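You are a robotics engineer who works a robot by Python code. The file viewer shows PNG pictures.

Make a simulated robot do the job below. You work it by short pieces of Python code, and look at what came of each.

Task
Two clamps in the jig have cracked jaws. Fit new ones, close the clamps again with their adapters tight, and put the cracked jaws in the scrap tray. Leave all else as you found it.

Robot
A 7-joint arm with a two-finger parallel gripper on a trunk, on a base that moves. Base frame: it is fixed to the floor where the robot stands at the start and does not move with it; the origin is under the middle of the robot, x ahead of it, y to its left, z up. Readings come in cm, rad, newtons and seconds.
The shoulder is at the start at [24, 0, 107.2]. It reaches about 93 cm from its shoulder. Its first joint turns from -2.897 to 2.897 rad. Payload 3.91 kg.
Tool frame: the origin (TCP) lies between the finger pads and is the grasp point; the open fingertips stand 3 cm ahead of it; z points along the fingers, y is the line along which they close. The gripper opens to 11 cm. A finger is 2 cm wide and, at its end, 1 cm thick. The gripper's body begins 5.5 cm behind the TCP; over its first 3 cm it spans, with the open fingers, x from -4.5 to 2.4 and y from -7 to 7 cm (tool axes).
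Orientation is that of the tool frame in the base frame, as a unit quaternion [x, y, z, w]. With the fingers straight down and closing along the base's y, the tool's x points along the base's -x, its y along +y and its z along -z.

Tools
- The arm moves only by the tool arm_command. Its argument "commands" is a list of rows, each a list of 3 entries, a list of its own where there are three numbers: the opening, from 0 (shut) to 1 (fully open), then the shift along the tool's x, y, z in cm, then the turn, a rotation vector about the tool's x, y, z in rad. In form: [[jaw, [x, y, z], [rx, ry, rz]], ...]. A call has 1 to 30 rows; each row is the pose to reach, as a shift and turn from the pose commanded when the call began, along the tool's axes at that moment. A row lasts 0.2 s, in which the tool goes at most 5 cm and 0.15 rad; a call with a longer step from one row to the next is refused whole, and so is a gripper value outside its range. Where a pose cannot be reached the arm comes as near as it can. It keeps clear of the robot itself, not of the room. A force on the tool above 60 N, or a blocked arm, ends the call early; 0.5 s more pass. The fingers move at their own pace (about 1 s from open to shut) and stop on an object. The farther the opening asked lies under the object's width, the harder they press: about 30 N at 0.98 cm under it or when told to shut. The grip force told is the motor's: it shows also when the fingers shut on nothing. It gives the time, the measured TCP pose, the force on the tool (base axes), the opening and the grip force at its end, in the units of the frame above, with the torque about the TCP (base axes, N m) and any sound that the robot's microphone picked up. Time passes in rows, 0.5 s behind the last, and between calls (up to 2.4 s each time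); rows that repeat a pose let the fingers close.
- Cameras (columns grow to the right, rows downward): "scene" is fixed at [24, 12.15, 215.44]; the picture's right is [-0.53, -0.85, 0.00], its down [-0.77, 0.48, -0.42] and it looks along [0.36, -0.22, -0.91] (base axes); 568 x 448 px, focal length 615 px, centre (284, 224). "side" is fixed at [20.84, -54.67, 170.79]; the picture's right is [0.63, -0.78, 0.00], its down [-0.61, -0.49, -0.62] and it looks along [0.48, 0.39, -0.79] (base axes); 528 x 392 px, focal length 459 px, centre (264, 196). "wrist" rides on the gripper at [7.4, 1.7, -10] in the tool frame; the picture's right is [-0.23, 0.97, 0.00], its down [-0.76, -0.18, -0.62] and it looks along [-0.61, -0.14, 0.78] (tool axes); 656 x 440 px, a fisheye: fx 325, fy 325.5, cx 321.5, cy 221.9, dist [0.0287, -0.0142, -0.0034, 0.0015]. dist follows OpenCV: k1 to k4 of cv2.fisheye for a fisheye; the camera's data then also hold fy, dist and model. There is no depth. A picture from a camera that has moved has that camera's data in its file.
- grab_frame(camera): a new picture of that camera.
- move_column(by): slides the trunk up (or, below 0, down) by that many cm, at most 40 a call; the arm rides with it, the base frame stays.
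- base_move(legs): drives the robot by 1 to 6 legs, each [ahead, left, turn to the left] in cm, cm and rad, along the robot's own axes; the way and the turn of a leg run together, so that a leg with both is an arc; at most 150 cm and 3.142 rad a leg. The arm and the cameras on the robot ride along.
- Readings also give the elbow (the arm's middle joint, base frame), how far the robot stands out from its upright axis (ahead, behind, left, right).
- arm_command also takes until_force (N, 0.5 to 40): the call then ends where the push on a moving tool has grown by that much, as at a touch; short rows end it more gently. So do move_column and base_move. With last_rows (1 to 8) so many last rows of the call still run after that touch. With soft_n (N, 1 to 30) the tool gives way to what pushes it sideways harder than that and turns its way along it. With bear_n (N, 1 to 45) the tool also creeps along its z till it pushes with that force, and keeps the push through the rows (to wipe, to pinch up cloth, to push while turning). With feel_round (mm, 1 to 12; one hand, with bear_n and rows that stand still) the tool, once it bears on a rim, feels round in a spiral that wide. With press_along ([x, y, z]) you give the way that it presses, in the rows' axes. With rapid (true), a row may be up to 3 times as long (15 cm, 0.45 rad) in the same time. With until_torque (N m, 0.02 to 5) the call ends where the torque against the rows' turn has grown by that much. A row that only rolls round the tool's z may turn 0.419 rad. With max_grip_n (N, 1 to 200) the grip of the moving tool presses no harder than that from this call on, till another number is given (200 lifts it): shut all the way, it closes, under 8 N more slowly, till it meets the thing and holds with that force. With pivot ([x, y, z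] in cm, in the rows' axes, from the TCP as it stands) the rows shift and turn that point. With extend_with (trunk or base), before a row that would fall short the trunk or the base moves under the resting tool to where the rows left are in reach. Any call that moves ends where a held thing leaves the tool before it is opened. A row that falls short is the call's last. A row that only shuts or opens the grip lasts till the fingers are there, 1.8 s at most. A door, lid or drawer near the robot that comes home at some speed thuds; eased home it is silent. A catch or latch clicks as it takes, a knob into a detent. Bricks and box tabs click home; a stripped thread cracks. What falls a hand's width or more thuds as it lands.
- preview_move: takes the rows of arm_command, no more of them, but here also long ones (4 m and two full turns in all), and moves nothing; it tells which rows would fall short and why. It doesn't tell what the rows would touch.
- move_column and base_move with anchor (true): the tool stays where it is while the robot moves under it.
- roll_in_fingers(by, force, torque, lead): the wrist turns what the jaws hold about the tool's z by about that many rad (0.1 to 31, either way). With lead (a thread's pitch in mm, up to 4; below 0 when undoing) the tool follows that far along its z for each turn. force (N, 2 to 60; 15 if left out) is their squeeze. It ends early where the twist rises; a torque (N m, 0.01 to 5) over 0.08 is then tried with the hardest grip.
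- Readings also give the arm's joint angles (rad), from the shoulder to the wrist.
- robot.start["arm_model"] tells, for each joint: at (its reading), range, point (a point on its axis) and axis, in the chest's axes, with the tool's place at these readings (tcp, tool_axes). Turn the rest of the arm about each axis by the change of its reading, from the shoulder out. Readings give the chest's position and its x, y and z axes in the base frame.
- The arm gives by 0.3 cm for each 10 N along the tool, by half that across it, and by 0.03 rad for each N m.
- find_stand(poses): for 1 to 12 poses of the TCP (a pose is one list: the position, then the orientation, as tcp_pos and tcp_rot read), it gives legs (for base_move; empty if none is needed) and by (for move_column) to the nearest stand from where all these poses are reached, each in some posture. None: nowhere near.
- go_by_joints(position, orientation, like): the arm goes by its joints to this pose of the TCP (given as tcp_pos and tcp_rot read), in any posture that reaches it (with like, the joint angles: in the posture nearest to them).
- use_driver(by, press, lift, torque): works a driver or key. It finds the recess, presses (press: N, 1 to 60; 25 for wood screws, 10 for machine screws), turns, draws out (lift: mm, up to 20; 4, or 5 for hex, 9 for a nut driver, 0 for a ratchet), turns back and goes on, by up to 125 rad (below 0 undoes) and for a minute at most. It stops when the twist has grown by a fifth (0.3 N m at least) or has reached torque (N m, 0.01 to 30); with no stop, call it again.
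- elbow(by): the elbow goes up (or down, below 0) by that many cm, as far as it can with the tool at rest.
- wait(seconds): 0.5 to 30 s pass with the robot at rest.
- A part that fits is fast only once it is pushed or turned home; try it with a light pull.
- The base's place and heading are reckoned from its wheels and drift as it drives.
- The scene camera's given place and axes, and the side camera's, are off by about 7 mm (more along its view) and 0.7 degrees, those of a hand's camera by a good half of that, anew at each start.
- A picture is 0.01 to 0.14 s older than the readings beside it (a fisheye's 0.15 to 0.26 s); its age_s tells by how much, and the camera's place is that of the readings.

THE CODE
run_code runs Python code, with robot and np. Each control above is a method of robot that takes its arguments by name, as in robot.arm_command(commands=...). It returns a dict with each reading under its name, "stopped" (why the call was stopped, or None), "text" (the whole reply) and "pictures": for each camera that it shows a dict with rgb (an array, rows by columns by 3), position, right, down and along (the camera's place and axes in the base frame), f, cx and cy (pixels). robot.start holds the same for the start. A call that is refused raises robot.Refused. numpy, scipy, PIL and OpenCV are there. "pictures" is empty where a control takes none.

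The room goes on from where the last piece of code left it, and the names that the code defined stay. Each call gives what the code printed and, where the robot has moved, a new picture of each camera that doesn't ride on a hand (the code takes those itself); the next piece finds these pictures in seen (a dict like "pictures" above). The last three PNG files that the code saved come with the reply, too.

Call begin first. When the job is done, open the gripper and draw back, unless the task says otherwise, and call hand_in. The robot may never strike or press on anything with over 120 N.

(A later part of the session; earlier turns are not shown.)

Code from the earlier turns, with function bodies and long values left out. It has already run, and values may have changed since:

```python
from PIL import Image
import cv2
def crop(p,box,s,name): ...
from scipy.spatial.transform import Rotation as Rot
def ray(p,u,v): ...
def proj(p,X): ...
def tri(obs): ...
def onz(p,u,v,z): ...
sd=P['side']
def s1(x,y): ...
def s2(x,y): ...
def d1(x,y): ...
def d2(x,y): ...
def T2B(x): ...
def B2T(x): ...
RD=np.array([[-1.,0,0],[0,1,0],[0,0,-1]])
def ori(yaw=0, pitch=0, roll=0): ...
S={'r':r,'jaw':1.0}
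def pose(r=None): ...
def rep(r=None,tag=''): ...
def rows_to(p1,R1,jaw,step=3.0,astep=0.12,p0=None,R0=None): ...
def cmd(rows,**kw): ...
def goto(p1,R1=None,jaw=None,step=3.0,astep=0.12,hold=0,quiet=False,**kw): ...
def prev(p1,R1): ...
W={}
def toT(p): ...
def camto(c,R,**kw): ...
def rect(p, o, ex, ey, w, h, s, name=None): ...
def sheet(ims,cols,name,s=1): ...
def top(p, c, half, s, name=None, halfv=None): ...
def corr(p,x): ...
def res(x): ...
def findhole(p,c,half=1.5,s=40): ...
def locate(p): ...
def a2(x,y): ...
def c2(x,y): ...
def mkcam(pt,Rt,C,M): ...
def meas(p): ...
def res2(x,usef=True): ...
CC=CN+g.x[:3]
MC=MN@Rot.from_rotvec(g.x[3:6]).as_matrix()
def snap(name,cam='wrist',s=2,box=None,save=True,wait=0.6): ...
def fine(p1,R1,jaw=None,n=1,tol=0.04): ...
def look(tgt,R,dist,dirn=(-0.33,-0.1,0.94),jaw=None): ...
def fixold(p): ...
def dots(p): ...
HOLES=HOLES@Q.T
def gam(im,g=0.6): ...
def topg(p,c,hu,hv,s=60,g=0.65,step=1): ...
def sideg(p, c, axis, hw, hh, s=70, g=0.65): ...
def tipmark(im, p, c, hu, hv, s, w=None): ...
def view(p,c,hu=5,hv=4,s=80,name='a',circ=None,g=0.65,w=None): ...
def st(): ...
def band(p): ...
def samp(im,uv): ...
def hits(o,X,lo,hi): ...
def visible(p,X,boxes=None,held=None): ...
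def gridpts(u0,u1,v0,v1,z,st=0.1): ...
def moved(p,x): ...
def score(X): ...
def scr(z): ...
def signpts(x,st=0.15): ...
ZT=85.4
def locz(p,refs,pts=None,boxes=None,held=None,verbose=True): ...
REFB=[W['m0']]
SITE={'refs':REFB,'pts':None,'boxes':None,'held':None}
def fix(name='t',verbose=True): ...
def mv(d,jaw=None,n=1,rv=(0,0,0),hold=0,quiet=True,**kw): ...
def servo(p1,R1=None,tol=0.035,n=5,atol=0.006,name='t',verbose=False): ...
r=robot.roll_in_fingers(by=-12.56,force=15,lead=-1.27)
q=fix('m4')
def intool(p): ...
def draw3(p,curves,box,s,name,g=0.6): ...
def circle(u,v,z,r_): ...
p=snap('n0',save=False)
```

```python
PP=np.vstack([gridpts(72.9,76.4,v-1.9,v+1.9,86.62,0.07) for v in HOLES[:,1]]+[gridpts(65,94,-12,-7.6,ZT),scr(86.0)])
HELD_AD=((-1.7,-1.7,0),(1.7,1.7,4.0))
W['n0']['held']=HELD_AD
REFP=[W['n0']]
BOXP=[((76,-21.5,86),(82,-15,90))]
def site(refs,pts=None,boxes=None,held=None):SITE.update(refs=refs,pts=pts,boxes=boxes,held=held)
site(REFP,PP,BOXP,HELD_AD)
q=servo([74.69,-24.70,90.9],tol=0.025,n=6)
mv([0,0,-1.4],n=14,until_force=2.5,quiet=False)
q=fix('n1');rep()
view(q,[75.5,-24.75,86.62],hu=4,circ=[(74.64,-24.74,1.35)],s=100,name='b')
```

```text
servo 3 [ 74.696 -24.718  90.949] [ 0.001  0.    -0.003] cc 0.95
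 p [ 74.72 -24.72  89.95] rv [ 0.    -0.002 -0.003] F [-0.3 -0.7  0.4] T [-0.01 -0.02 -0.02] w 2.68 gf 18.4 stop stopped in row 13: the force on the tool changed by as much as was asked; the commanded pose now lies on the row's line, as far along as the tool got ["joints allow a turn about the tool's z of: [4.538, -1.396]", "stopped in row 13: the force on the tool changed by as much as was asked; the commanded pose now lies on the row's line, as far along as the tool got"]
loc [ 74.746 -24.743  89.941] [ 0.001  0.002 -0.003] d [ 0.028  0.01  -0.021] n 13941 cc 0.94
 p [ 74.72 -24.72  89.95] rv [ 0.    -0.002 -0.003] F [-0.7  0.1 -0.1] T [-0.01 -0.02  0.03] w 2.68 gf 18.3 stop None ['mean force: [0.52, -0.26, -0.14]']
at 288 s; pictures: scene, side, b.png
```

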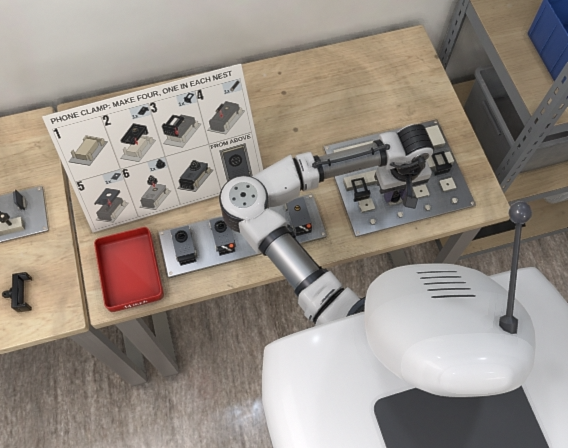

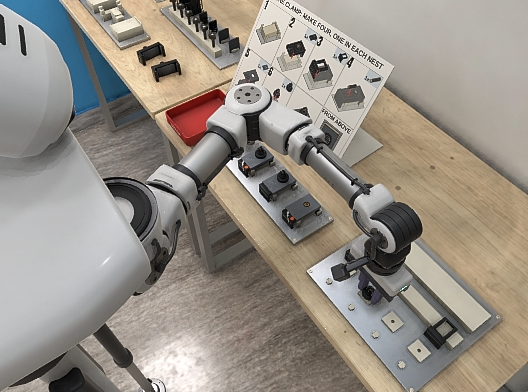

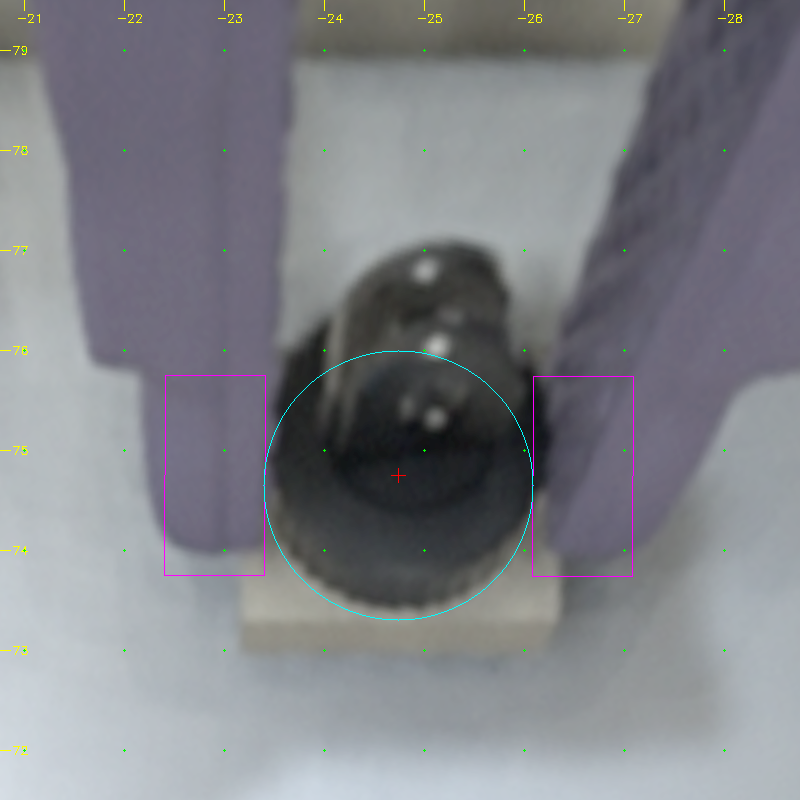

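```python
mv([-0.4,0,0],n=8,until_force=2.5,quiet=False);q=fix()
mv([74.69-q['tool'][0][0],0,0]);
mv([0,0,-0.5],n=8,until_force=3,quiet=False);q=fix('n1')
```

```text
p [ 74.69 -24.72  89.95] rv [ 0.    -0.002 -0.003] F [-0.6  1.   0.7] T [ 0.01 -0.03 -0.01] w 2.68 gf 18.5 stop stopped in row 3: the force on the tool changed by as much as was asked; the commanded pose now lies on the row's line, as far along as the tool got ["joints allow a turn about the tool's z of: [4.538, -1.396]", "stopped in row 3: the force on the tool changed by as much as was asked; the commanded pose now lies on the row's line, as far along as the tool got"]
loc [ 74.714 -24.735  89.939] [ 0.001  0.001 -0.003] d [ 0.031  0.018 -0.019] n 13912 cc 0.94
 p [ 74.68 -24.73  89.95] rv [ 0.    -0.002 -0.003] F [-0.   0.1  0.7] T [ 0.   -0.01  0.  ] w 2.68 gf 19.0 stop stopped in row 4: the force on the tool changed by as much as was asked; the commanded pose now lies on the row's line, as far along as the tool got ["joints allow a turn about the tool's z of: [4.538, -1.396]", "stopped in row 4: the force on the tool changed by as much as was asked; the commanded pose now lies on the row's line, as far along as the tool got"]
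loc [ 74.683 -24.8    89.941] [ 0.002  0.001 -0.003] d [0.066 0.036 0.091] n 13713 cc 0.94
at 292 s; pictures: scene, side
```

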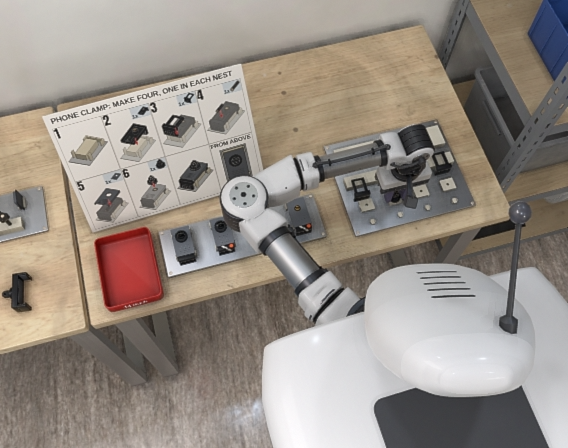

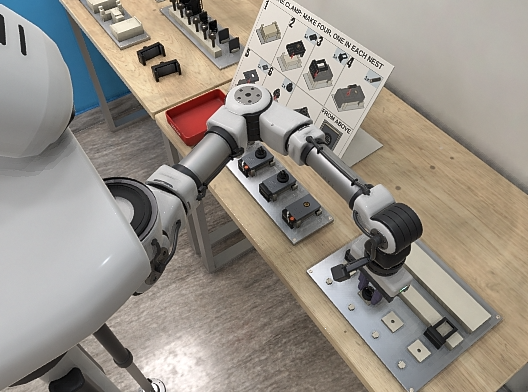

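```python
cmd([[0.33,[0,0,0],[0,0,0]]]*2);rep()
q=fix('n2')
mv([0,0,4],n=3)
q2=fix('n3')
sheet([view(x,[75.5,-24.75,86.62],hu=3.5,hv=3.5,circ=[(74.64,-24.74,1.35)],s=100,name=None) for x in(q,q2)],2,'b')
```

```text
p [ 74.59 -24.87  89.84] rv [ 0.002 -0.002 -0.003] F [0.3 0.8 0.8] T [-0.03 -0.02  0.02] w 3.63 gf 0.1 stop None ['mean force: [-0.29, 0.31, -0.28]', "joints allow a turn about the tool's z of: [4.538, -1.396]"]
loc [ 74.677 -24.803  89.941] [ 0.002  0.001 -0.003] d [0.07  0.036 0.09 ] n 13328 cc 0.94
loc [ 74.721 -24.656  93.953] [ 0.002  0.001 -0.002] d [ 0.01  -0.036  0.063] n 16727 cc 0.93
at 295 s; pictures: scene, side, b.png
```

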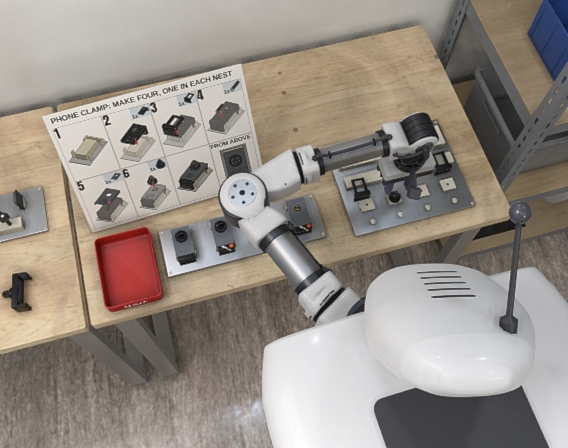

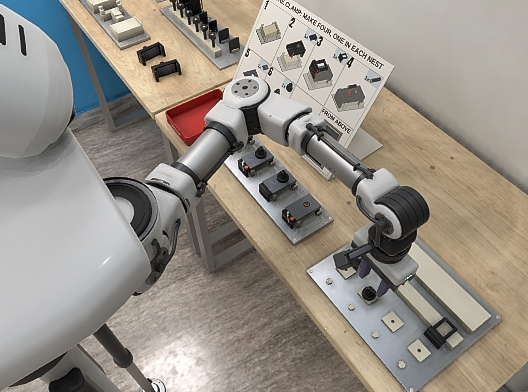

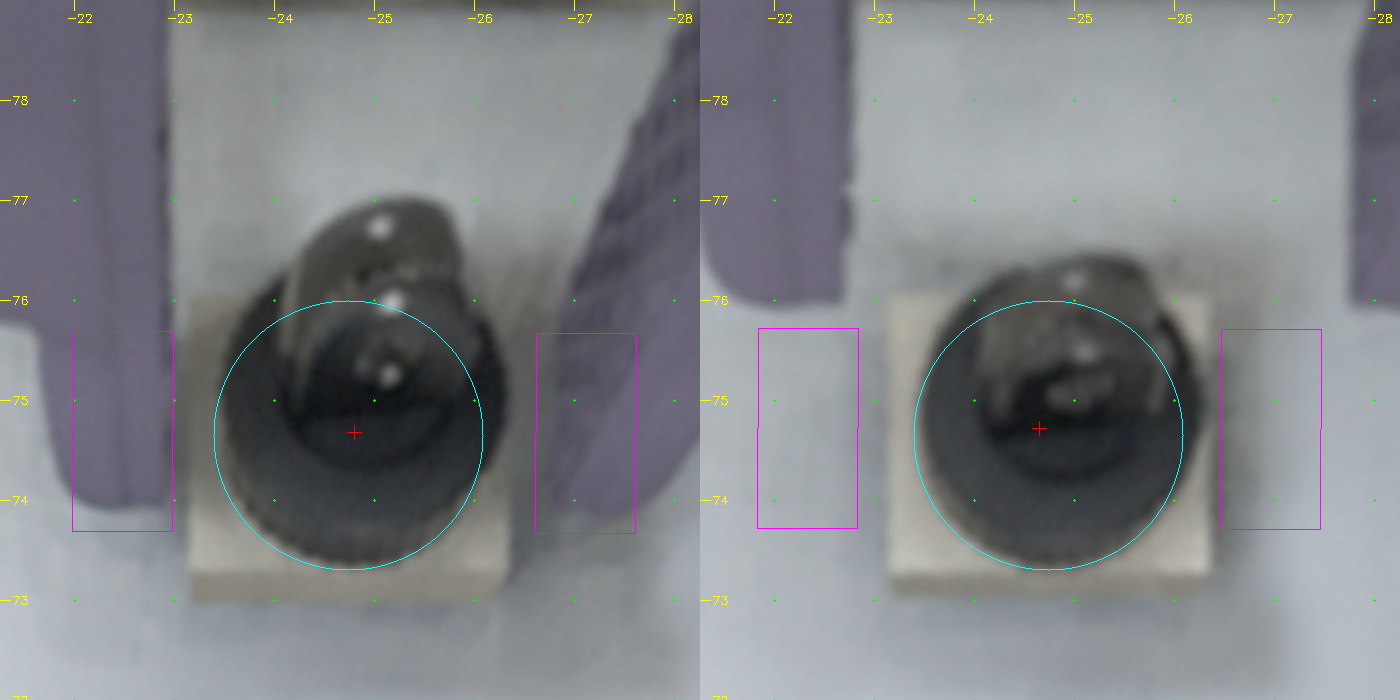

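```python
mv([0,0,3],n=2,jaw=1.0)
for nm,pt in [('o0',[80,-18,98]),('o1',[84,-26,99]),('o2',[82,-38,98]),('o3',[90,-28,98])]:
    goto(pt,ori(),quiet=True);snap(nm,save=False)
views=[W[k] for k in('o0','o1','o2','o3')]
sheet([topg(W[k],[82,-28,88.0],11,15,28,step=2) for k in('o0','o1','o2','o3')],2,'a')
```

```text
at 304 s; pictures: scene, side, a.png
```

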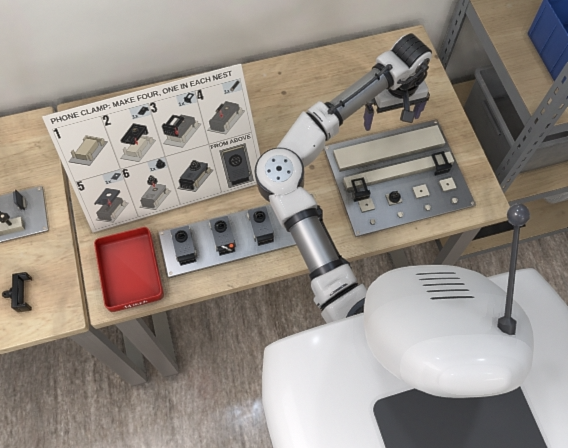

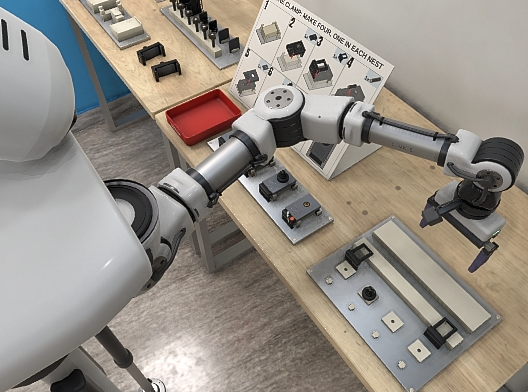

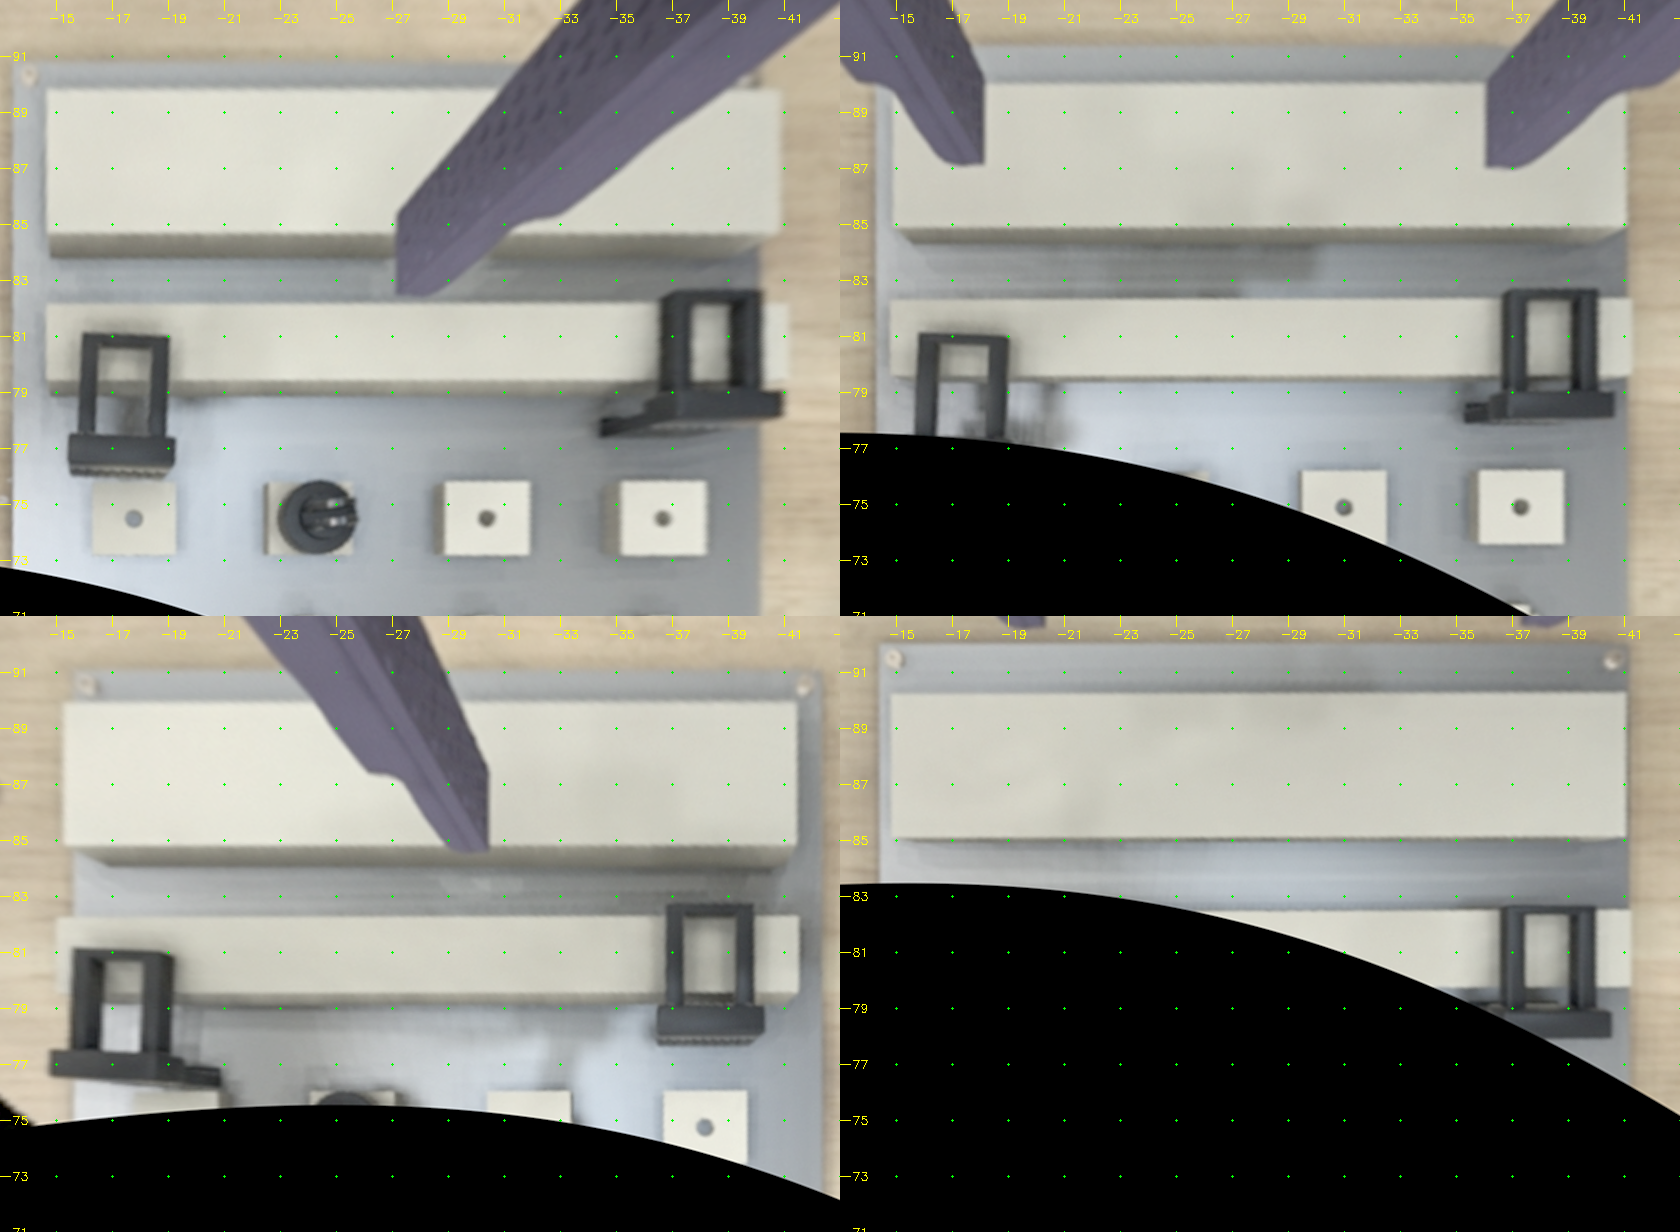

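```python
goto([78,-10,99],ori(),quiet=True)
goto([75.7,-1.59,95],ori(),jaw=0.5,quiet=True)
site(REFB)
q=servo([75.7,-1.59,93.5],n=2,name='c0')
view(q,[75.5,-1.5,89.4],s=100,name='a')
print(S['r']['elbow'],S['r']['joint angles'])
```

```text
servo 2 [75.729 -1.575 93.459] [ 0.001 -0.003  0.003] cc 0.95
[60.88, 10.3, 109.55] [-1.159, 1.6, 1.412, 2.224, -1.691, -1.679, -1.056]
at 310 s; pictures: scene, side, a.png
```

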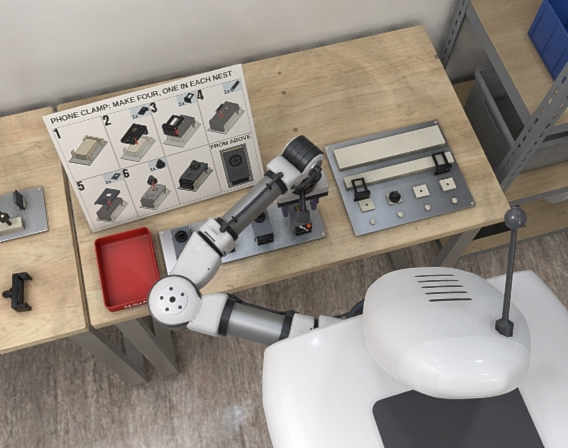

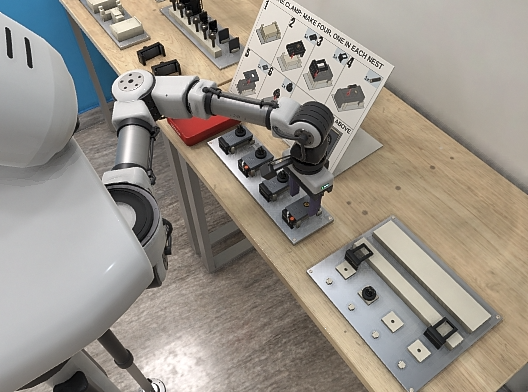

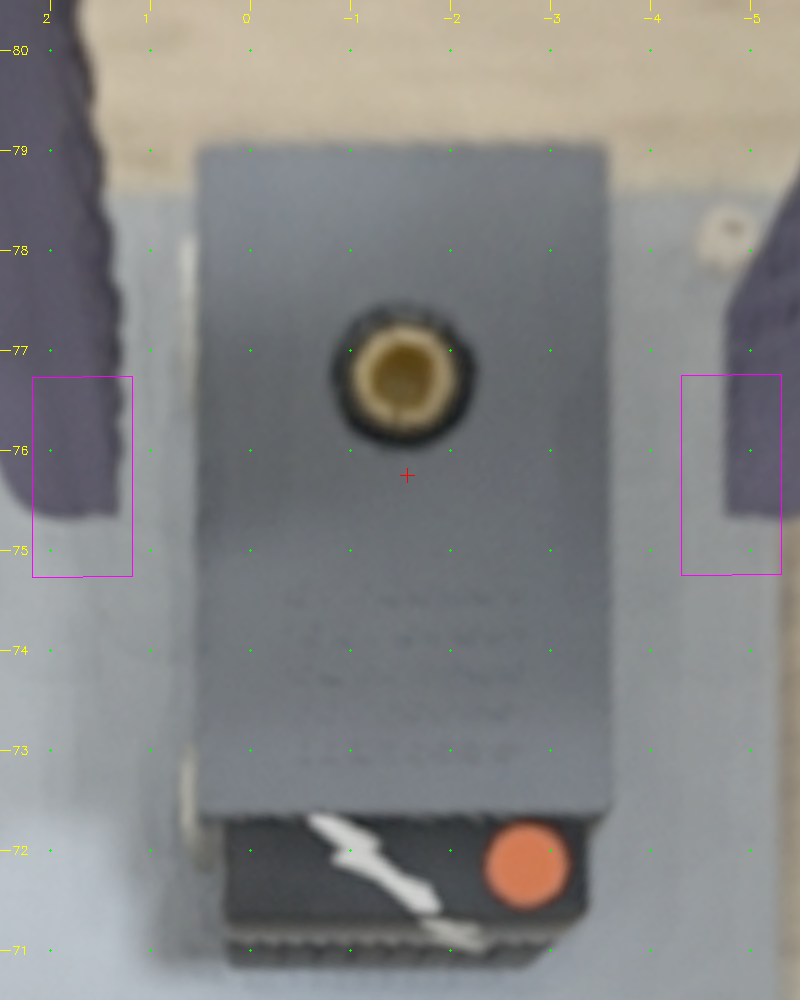

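```python
REFB.append(W['c0'])
mv([0,0.02,-1.75],n=4,until_force=4)
q=servo([75.7,-1.53,91.7],n=3)
cmd([[0.0,[0,0,0],[0,0,0]]]*3,max_grip_n=12);rep()
HELD_CV=((-3.6,-2.3,2),(3.6,2.3,3.4));SITE['held']=HELD_CV
q=fix('cB0')
mv([0,0,0.6],n=6,until_force=4,quiet=False);q1=fix('cB1')
sheet([view(q,[75.5,-1.5,89.4],s=80,name=None),view(q1,[75.5,-1.5,89.4],s=80,name=None)],2,'a')
```

```text
servo 3 [75.66  -1.506 91.653] [ 0.001 -0.003  0.005] cc 0.94
 p [75.76 -1.63 91.53] rv [ 0.    -0.002  0.001] F [-0.4 -0.   0.1] T [ 0.03 -0.02  0.02] w 4.19 gf 12.5 stop None ['mean force: [0.01, -0.05, 0.2]', "joints allow a turn about the tool's z of: [4.014, -1.92]"]
loc [75.661 -1.516 91.654] [ 0.001 -0.003  0.005] d [-0.051  0.132  0.125] n 18251 cc 0.94
 p [75.74 -1.54 92.1 ] rv [0.    0.    0.001] F [-0.1 -0.3 -0.8] T [-0.02  0.01  0.01] w 4.19 gf 11.8 stop None ["joints allow a turn about the tool's z of: [4.014, -1.92]"]
loc [75.737 -1.514 92.233] [ 0.    -0.003  0.004] d [-0.032  0.035  0.083] n 19047 cc 0.95
at 320 s; pictures: scene, side, a.png
```

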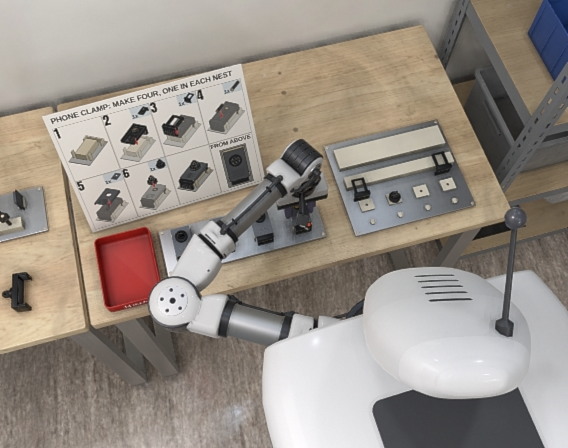

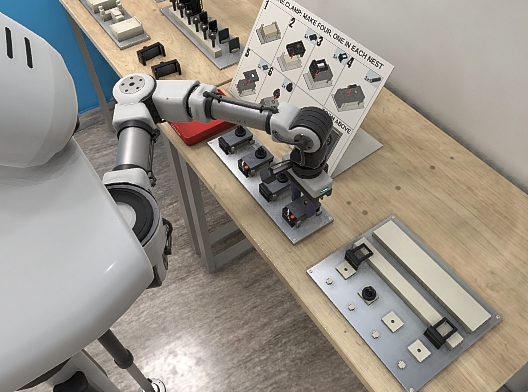

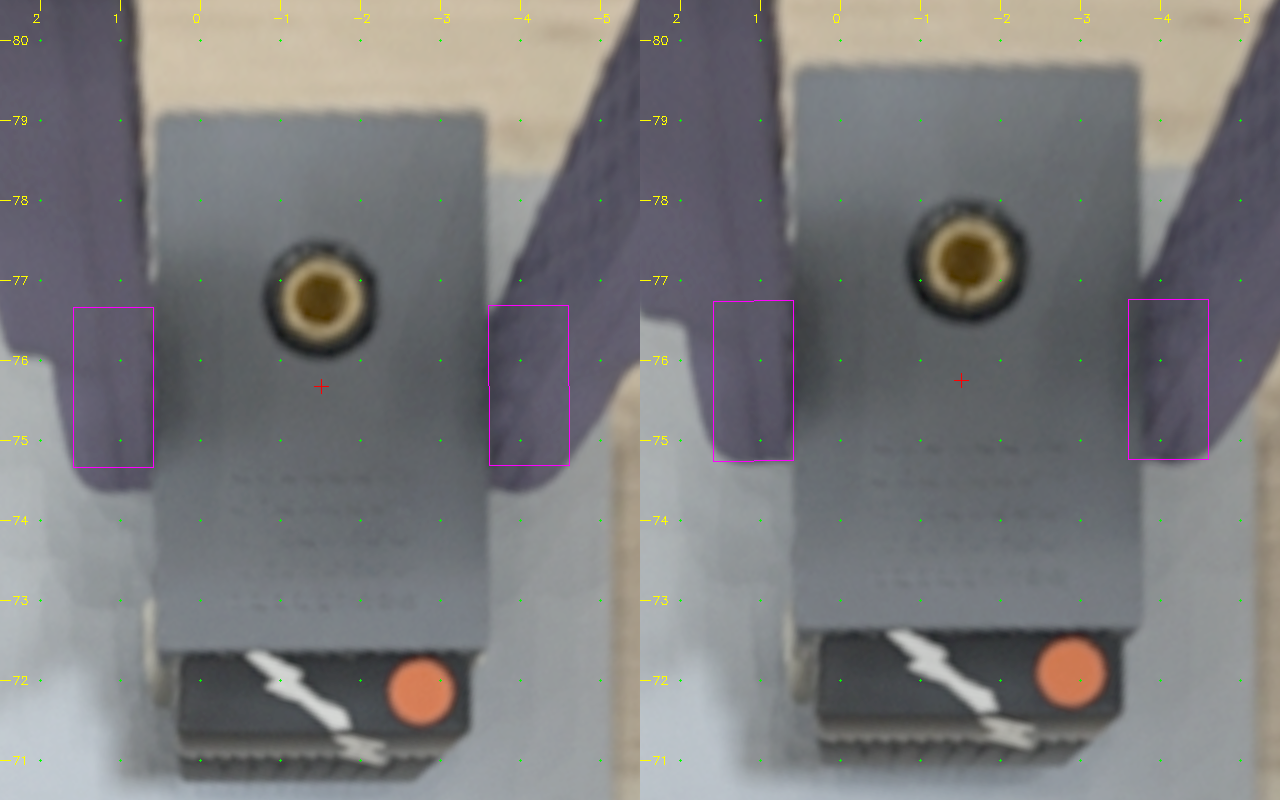

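```python
def meanF(t=3):
    r=robot.wait(seconds=t);S['r']=r;return B2T(r['mean force'])
print(meanF(6))
p=snap('sd',cam='side',save=False)
a=np.array(Image.fromarray(gam(p['rgb'],0.7)).crop((265,175,335,245)).resize((700,700),Image.BICUBIC))
b=np.array(Image.fromarray(gam(sd['rgb'],0.7)).crop((265,175,335,245)).resize((700,700),Image.BICUBIC))
sheet([b,a],2,'a')
q=fix('cB2')
sheet([draw3(x,[],(220,30,420,240),3.5,None) for x in(W['cB0'],q)],2,'b')
```

```text
[-0.118 -0.329 -0.38 ]
loc [75.737 -1.514 92.229] [ 0.    -0.003  0.004] d [-0.037  0.034  0.09 ] n 19037 cc 0.95
at 327 s; pictures: scene, side, a.png, b.png
```

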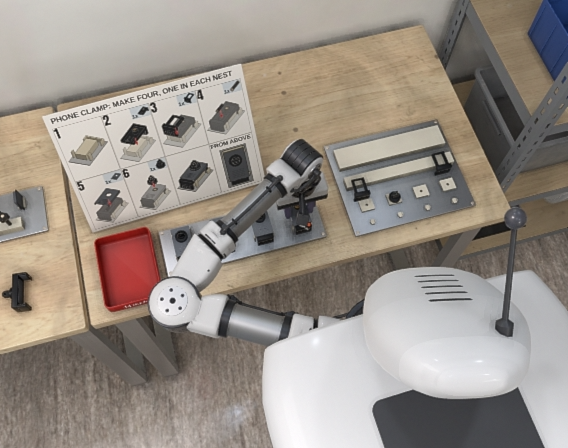

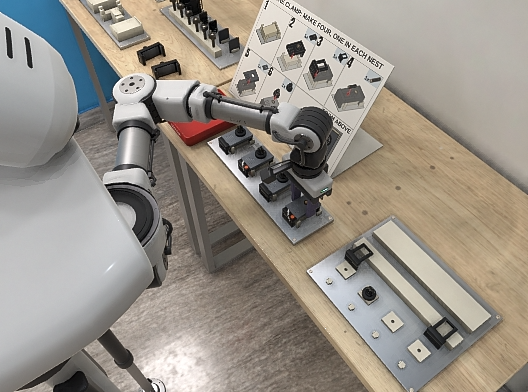

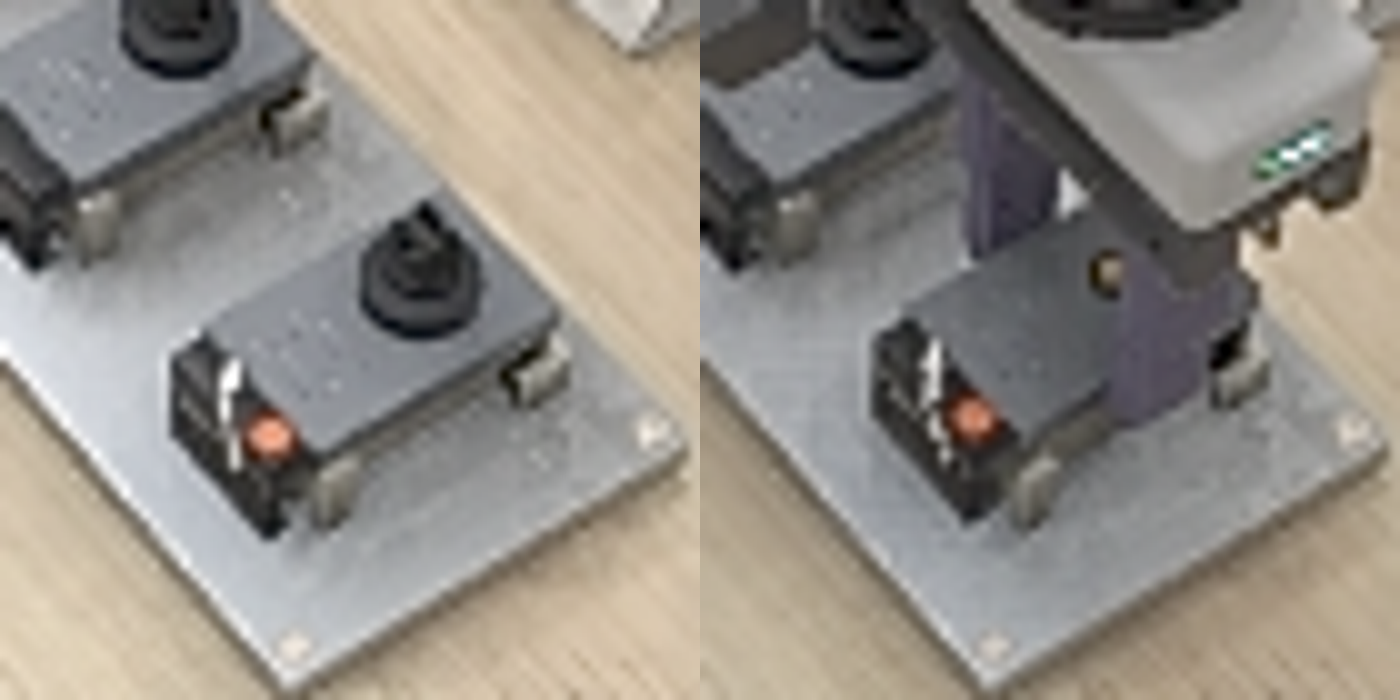

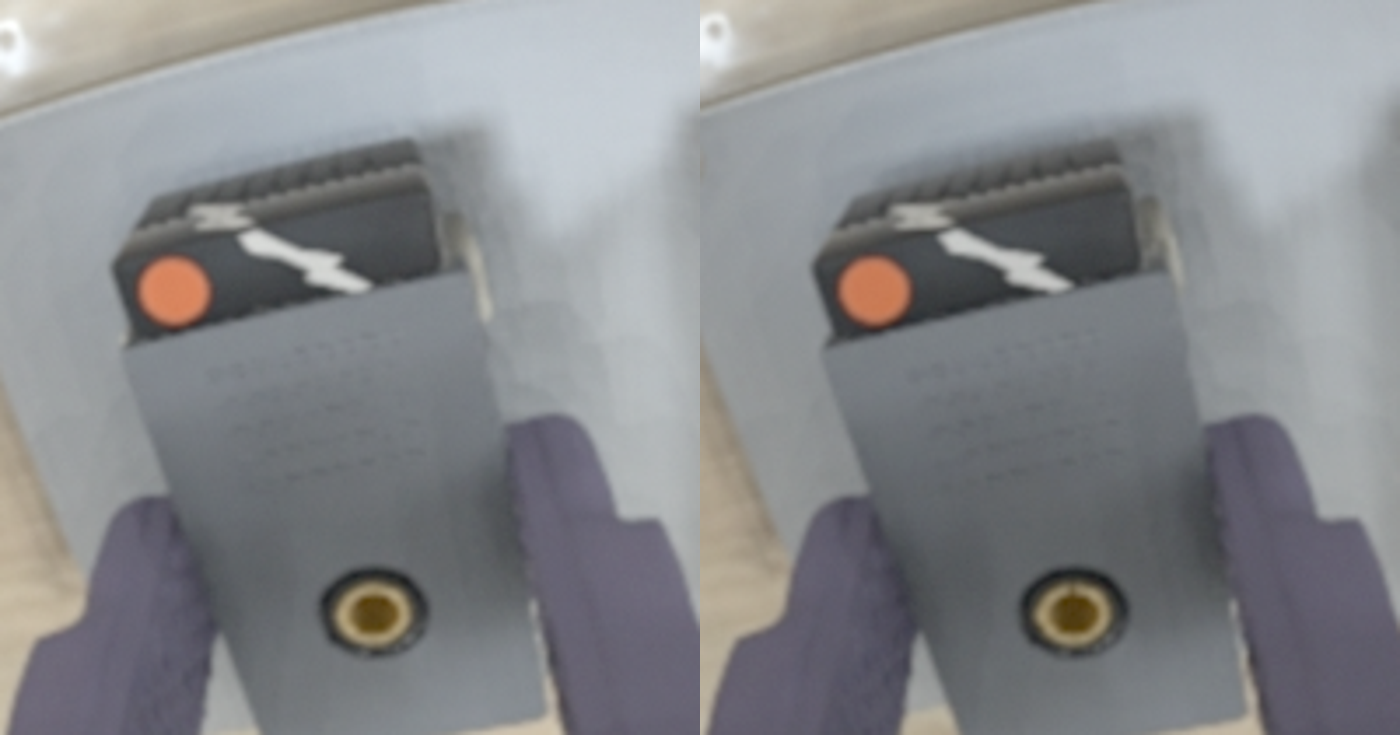

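```python
mv([-0.03,0,-0.9],n=9,until_force=2.5,quiet=False);q=fix()
cmd([[0.46,[0,0,0],[0,0,0]]]*2);rep()
q=servo([75.7,-1.53,92.12],n=3)
cmd([[0.0,[0,0,0],[0,0,0]]]*3,max_grip_n=4);rep()
q=fix('cB0')
mv([0,0,0.5],n=5,until_force=4,quiet=False);q1=fix('cB1');print(meanF(4))
sheet([draw3(x,[],(220,30,420,240),3.5,None) for x in(q,q1)],2,'b')
```

```text
p [75.75 -1.66 91.49] rv [ 0.    -0.002  0.001] F [-0.6  0.7  0.6] T [ 0.01 -0.03 -0.02] w 4.19 gf 12.0 stop stopped in row 8: the force on the tool changed by as much as was asked; the commanded pose now lies on the row's line, as far along as the tool got ["joints allow a turn about the tool's z of: [4.014, -1.92]", "stopped in row 8: the force on the tool changed by as much as was asked; the commanded pose now lies on the row's line, as far along as the tool got"]
loc [75.678 -1.519 91.653] [ 0.001 -0.003  0.005] d [-0.086  0.133  0.087] n 18299 cc 0.94
 p [75.76 -1.6  91.49] rv [ 0.    -0.002  0.001] F [-1.  -0.1  0.4] T [-0.01 -0.01 -0.01] w 5.12 gf 0.1 stop None ['mean force: [-0.05, -0.43, -0.03]', "joints allow a turn about the tool's z of: [4.014, -1.92]"]
servo 1 [75.714 -1.563 92.148] [ 0.    -0.003  0.004] cc 0.95
 p [75.88 -1.67 92.05] rv [0.    0.    0.001] F [-0.  -0.3  0. ] T [-0.01 -0.03 -0.01] w 4.22 gf 3.8 stop None ['mean force: [-0.07, -0.09, 0.05]', "joints allow a turn about the tool's z of: [4.014, -1.92]"]
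loc [75.716 -1.56  92.148] [ 0.    -0.003  0.004] d [-0.069  0.12   0.046] n 18890 cc 0.95
 p [75.84 -1.62 92.41] rv [0.    0.    0.001] F [ 1.5 -0.1 -0.5] T [-0.03 -0.09  0.01] w 4.22 gf 3.7 stop None ["joints allow a turn about the tool's z of: [4.014, -1.92]"]
loc [75.671 -1.518 92.568] [-0.    -0.006  0.004] d [-0.152  0.138  0.153] n 19393 cc 0.96
[ 1.35  -0.035 -0.71 ]
at 341 s; pictures: scene, side, b.png
```

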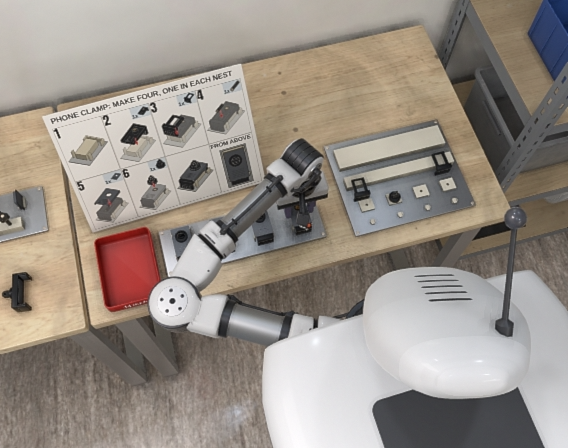

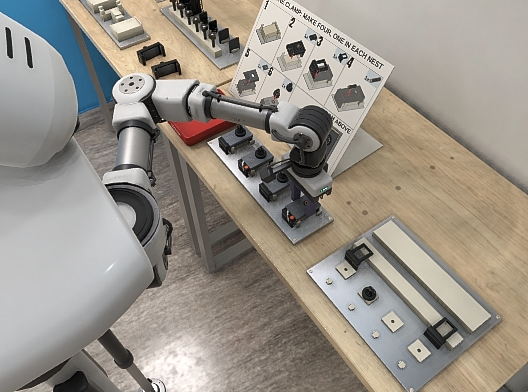

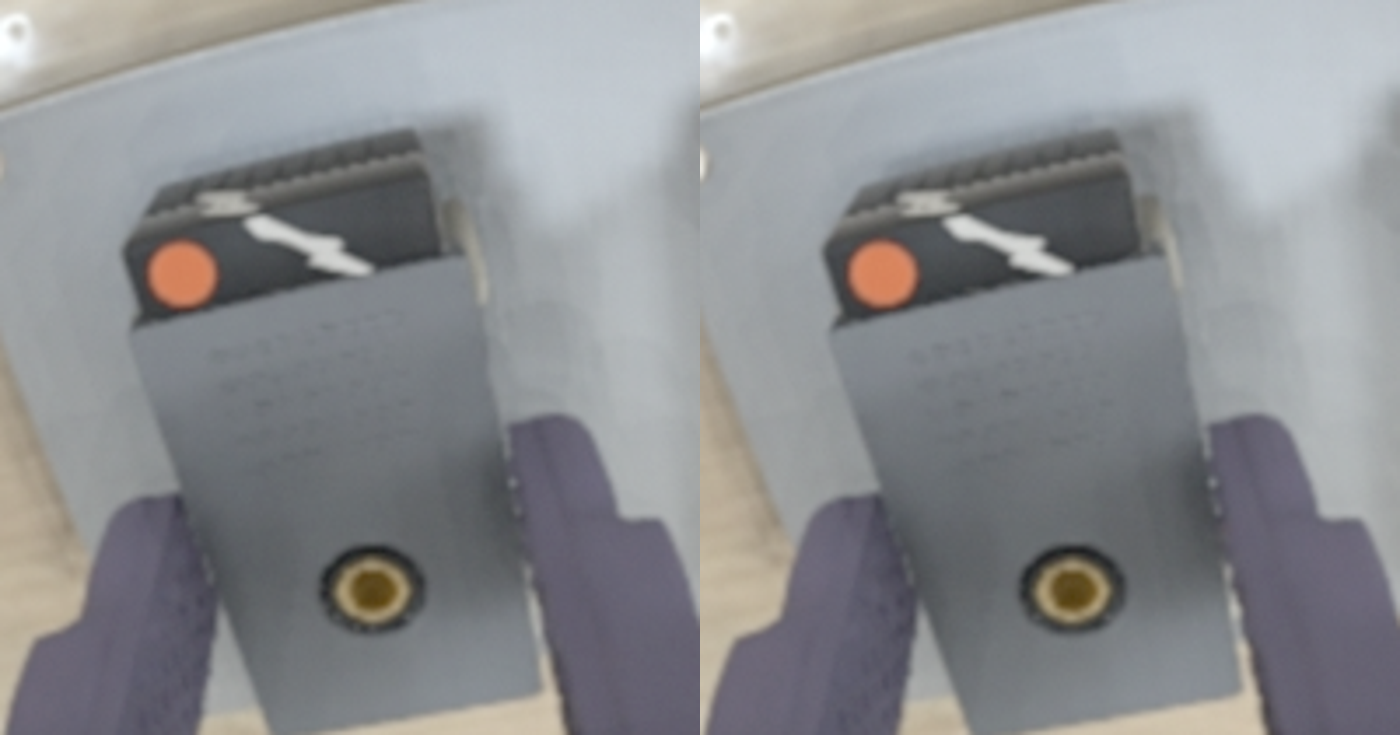

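```python
mv([0.04,0,-0.8],n=8,until_force=2,quiet=False);q=fix()
cmd([[0.6,[0,0,0],[0,0,0]]]*2);rep()
SITE['held']=None
mv([0,0,4],n=2,jaw=1.0)
goto([76,-4,99],ori(yaw=1.4,pitch=0.3),quiet=True)
goto([76,-3.5,95.0],ori(yaw=1.4,pitch=0.9));snap('l3',save=False)
crop(gam(W['l3']['rgb'],0.6),(180,0,460,170),5,'a.png')
goto([76,-4,99],ori(yaw=1.4,pitch=0.3),quiet=True)
goto([78.5,-3,95],ori(),quiet=True);q=fix('l4')
view(q,[75,-1.5,89.4],hu=4.6,hv=3,s=120,name='b',g=0.5)
```

```text
p [75.63 -1.54 92.01] rv [0.    0.    0.003] F [-0.4 -0.7 -0.8] T [-0.03  0.02  0.04] w 4.22 gf 3.1 stop stopped in row 6: the force on the tool changed by as much as was asked; the commanded pose now lies on the row's line, as far along as the tool got ["joints allow a turn about the tool's z of: [4.014, -1.92]", "stopped in row 6: the force on the tool changed by as much as was asked; the commanded pose now lies on the row's line, as far along as the tool got"]
loc [75.68  -1.51  92.162] [-0.    -0.003  0.004] d [-0.071 -0.006  0.105] n 18939 cc 0.95
 p [75.68 -1.47 92.04] rv [0.    0.    0.003] F [-0.3  0.4  0.1] T [-0.01 -0.    0.  ] w 6.64 gf 0.1 stop None ['mean force: [-0.23, -0.55, 0.11]', "joints allow a turn about the tool's z of: [4.014, -1.92]"]
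 p [75.97 -3.54 95.02] rv [ 0.626 -0.75   1.297] F [ 0.1  0.3 -0.5] T [0.01 0.04 0.03] w 11.0 gf 0.1 stop None ["joints allow a turn about the tool's z of: [5.76, 0.0]"]
loc [78.605 -3.    94.848] [-0.003  0.007  0.   ] d [-0.128  0.055  0.083] n 24616 cc 0.93
at 355 s; pictures: scene, side, a.png, b.png
```

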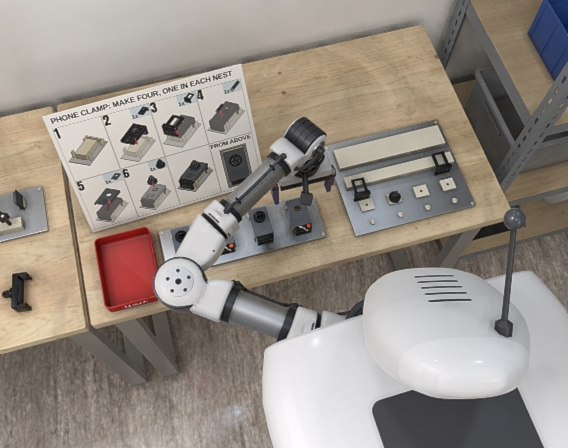

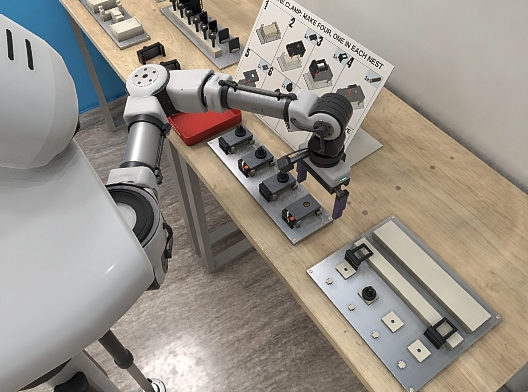

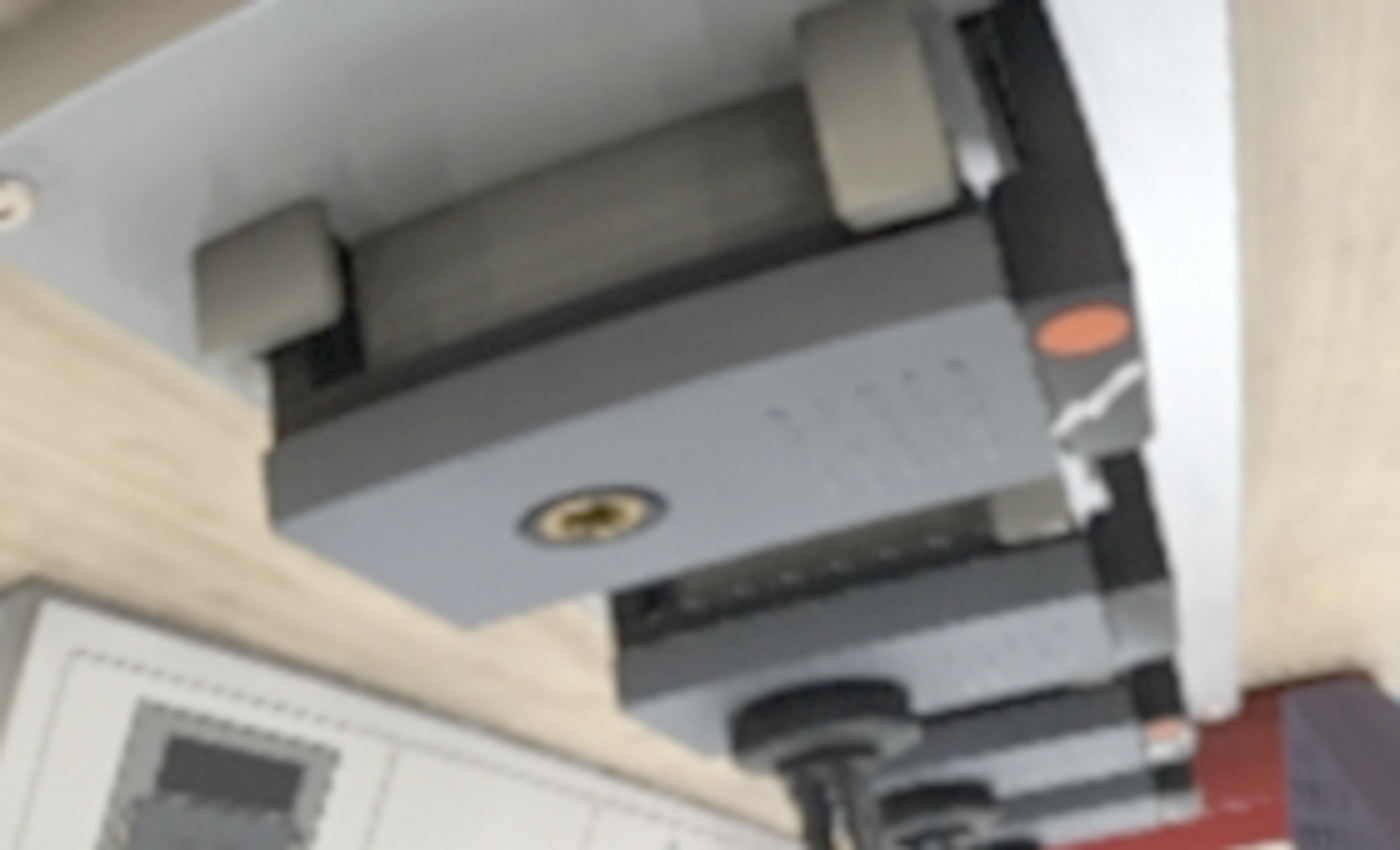

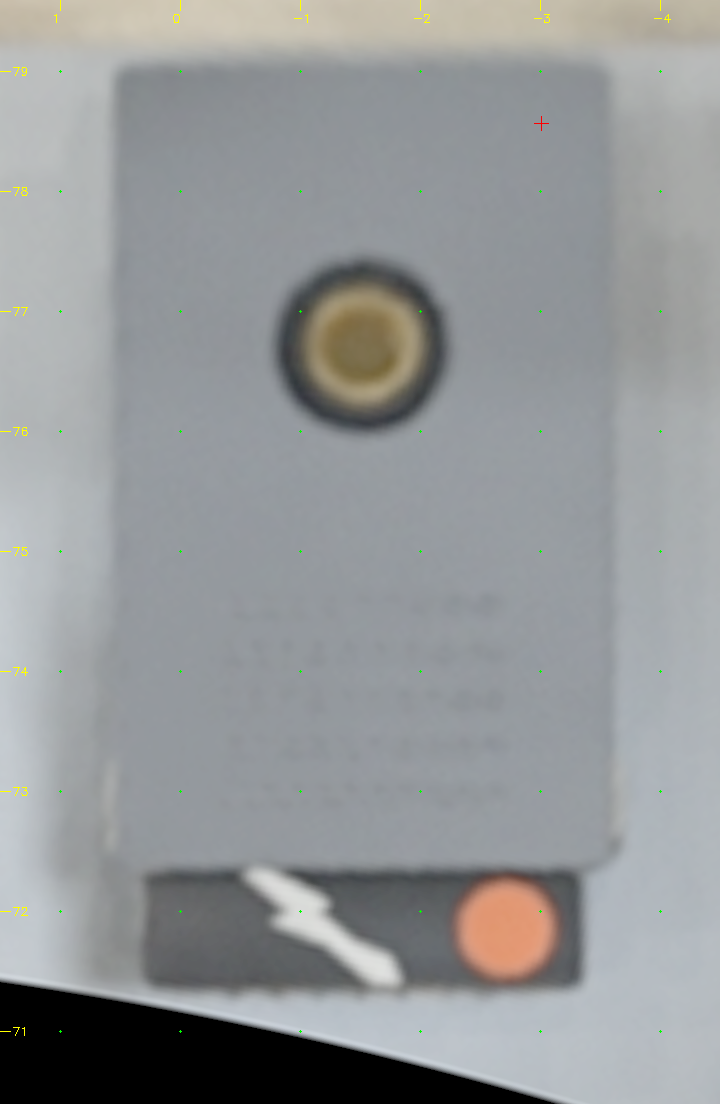

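```python
def rep(r=None,tag=''):
    r=r or S['r'];p,R=pose(r)
    e=Rot.from_matrix(R@RD.T).as_rotvec()
    snd=[l for l in r['text'].split('\n') if not any(l.startswith(k) for k in ('time','tcp_','contact_f','torque','grip','joint','elbow','trunk tr','robot x','stands','chest','stopped','mean'))]
    F=B2T(r.get('mean force',r['contact_force']))
    print(tag,'p',np.round(p,2),'rv',np.round(e,3),'Fm' if 'mean force' in r else 'F',np.round(F,1),'T',np.round(B2T(r['torque']),2),'w',r['grip_width'],'gf',r['gripper_force'],('STOP '+r['stopped'][:60]) if r['stopped'] else '',snd if snd else '')
def cmd(rows,**kw):
    r=robot.arm_command(commands=rows,**kw);S['r']=r;S['jaw']=rows[-1][0]
    if 'heard' in r['text']:print('  >>',[l for l in r['text'].split('\n') if 'heard' in l],r['time'])
    return r
goto([75.7,-1.53,94],ori(),jaw=0.5,quiet=True)
q=servo([75.7,-1.52,91.75],n=3)
cmd([[0.0,[0,0,0],[0,0,0]]]*3,max_grip_n=20);rep()
SITE['held']=HELD_CV
for k in range(4):
    mv([0,0,-0.07],hold=3,quiet=False)
```

```text
servo 2 [75.686 -1.492 91.742] [ 0.004  0.001 -0.002] cc 0.94
 p [75.76 -1.5  91.65] rv [ 0.004  0.003 -0.005] Fm [-0.1 -0.2 -0.1] T [ 0.01  0.   -0.05] w 4.18 gf 17.6  
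 p [75.76 -1.5  91.65] rv [ 0.004  0.003 -0.005] Fm [ 0.2 -0.2  0.4] T [-0.05  0.   -0.01] w 4.18 gf 17.2  
 p [75.76 -1.5  91.65] rv [ 0.004  0.003 -0.005] Fm [-0.1 -0.2 -0.2] T [-0.04  0.01  0.01] w 4.18 gf 16.8  
 p [75.76 -1.5  91.65] rv [ 0.004  0.001 -0.005] Fm [0.1 0.  2.4] T [ 0.   -0.01  0.01] w 4.18 gf 17.4  
 p [75.76 -1.5  91.64] rv [ 0.004  0.001 -0.005] Fm [-0.2 -0.3  5.1] T [-0.01  0.04 -0.02] w 4.18 gf 17.3
at 367 s; pictures: scene, side
```

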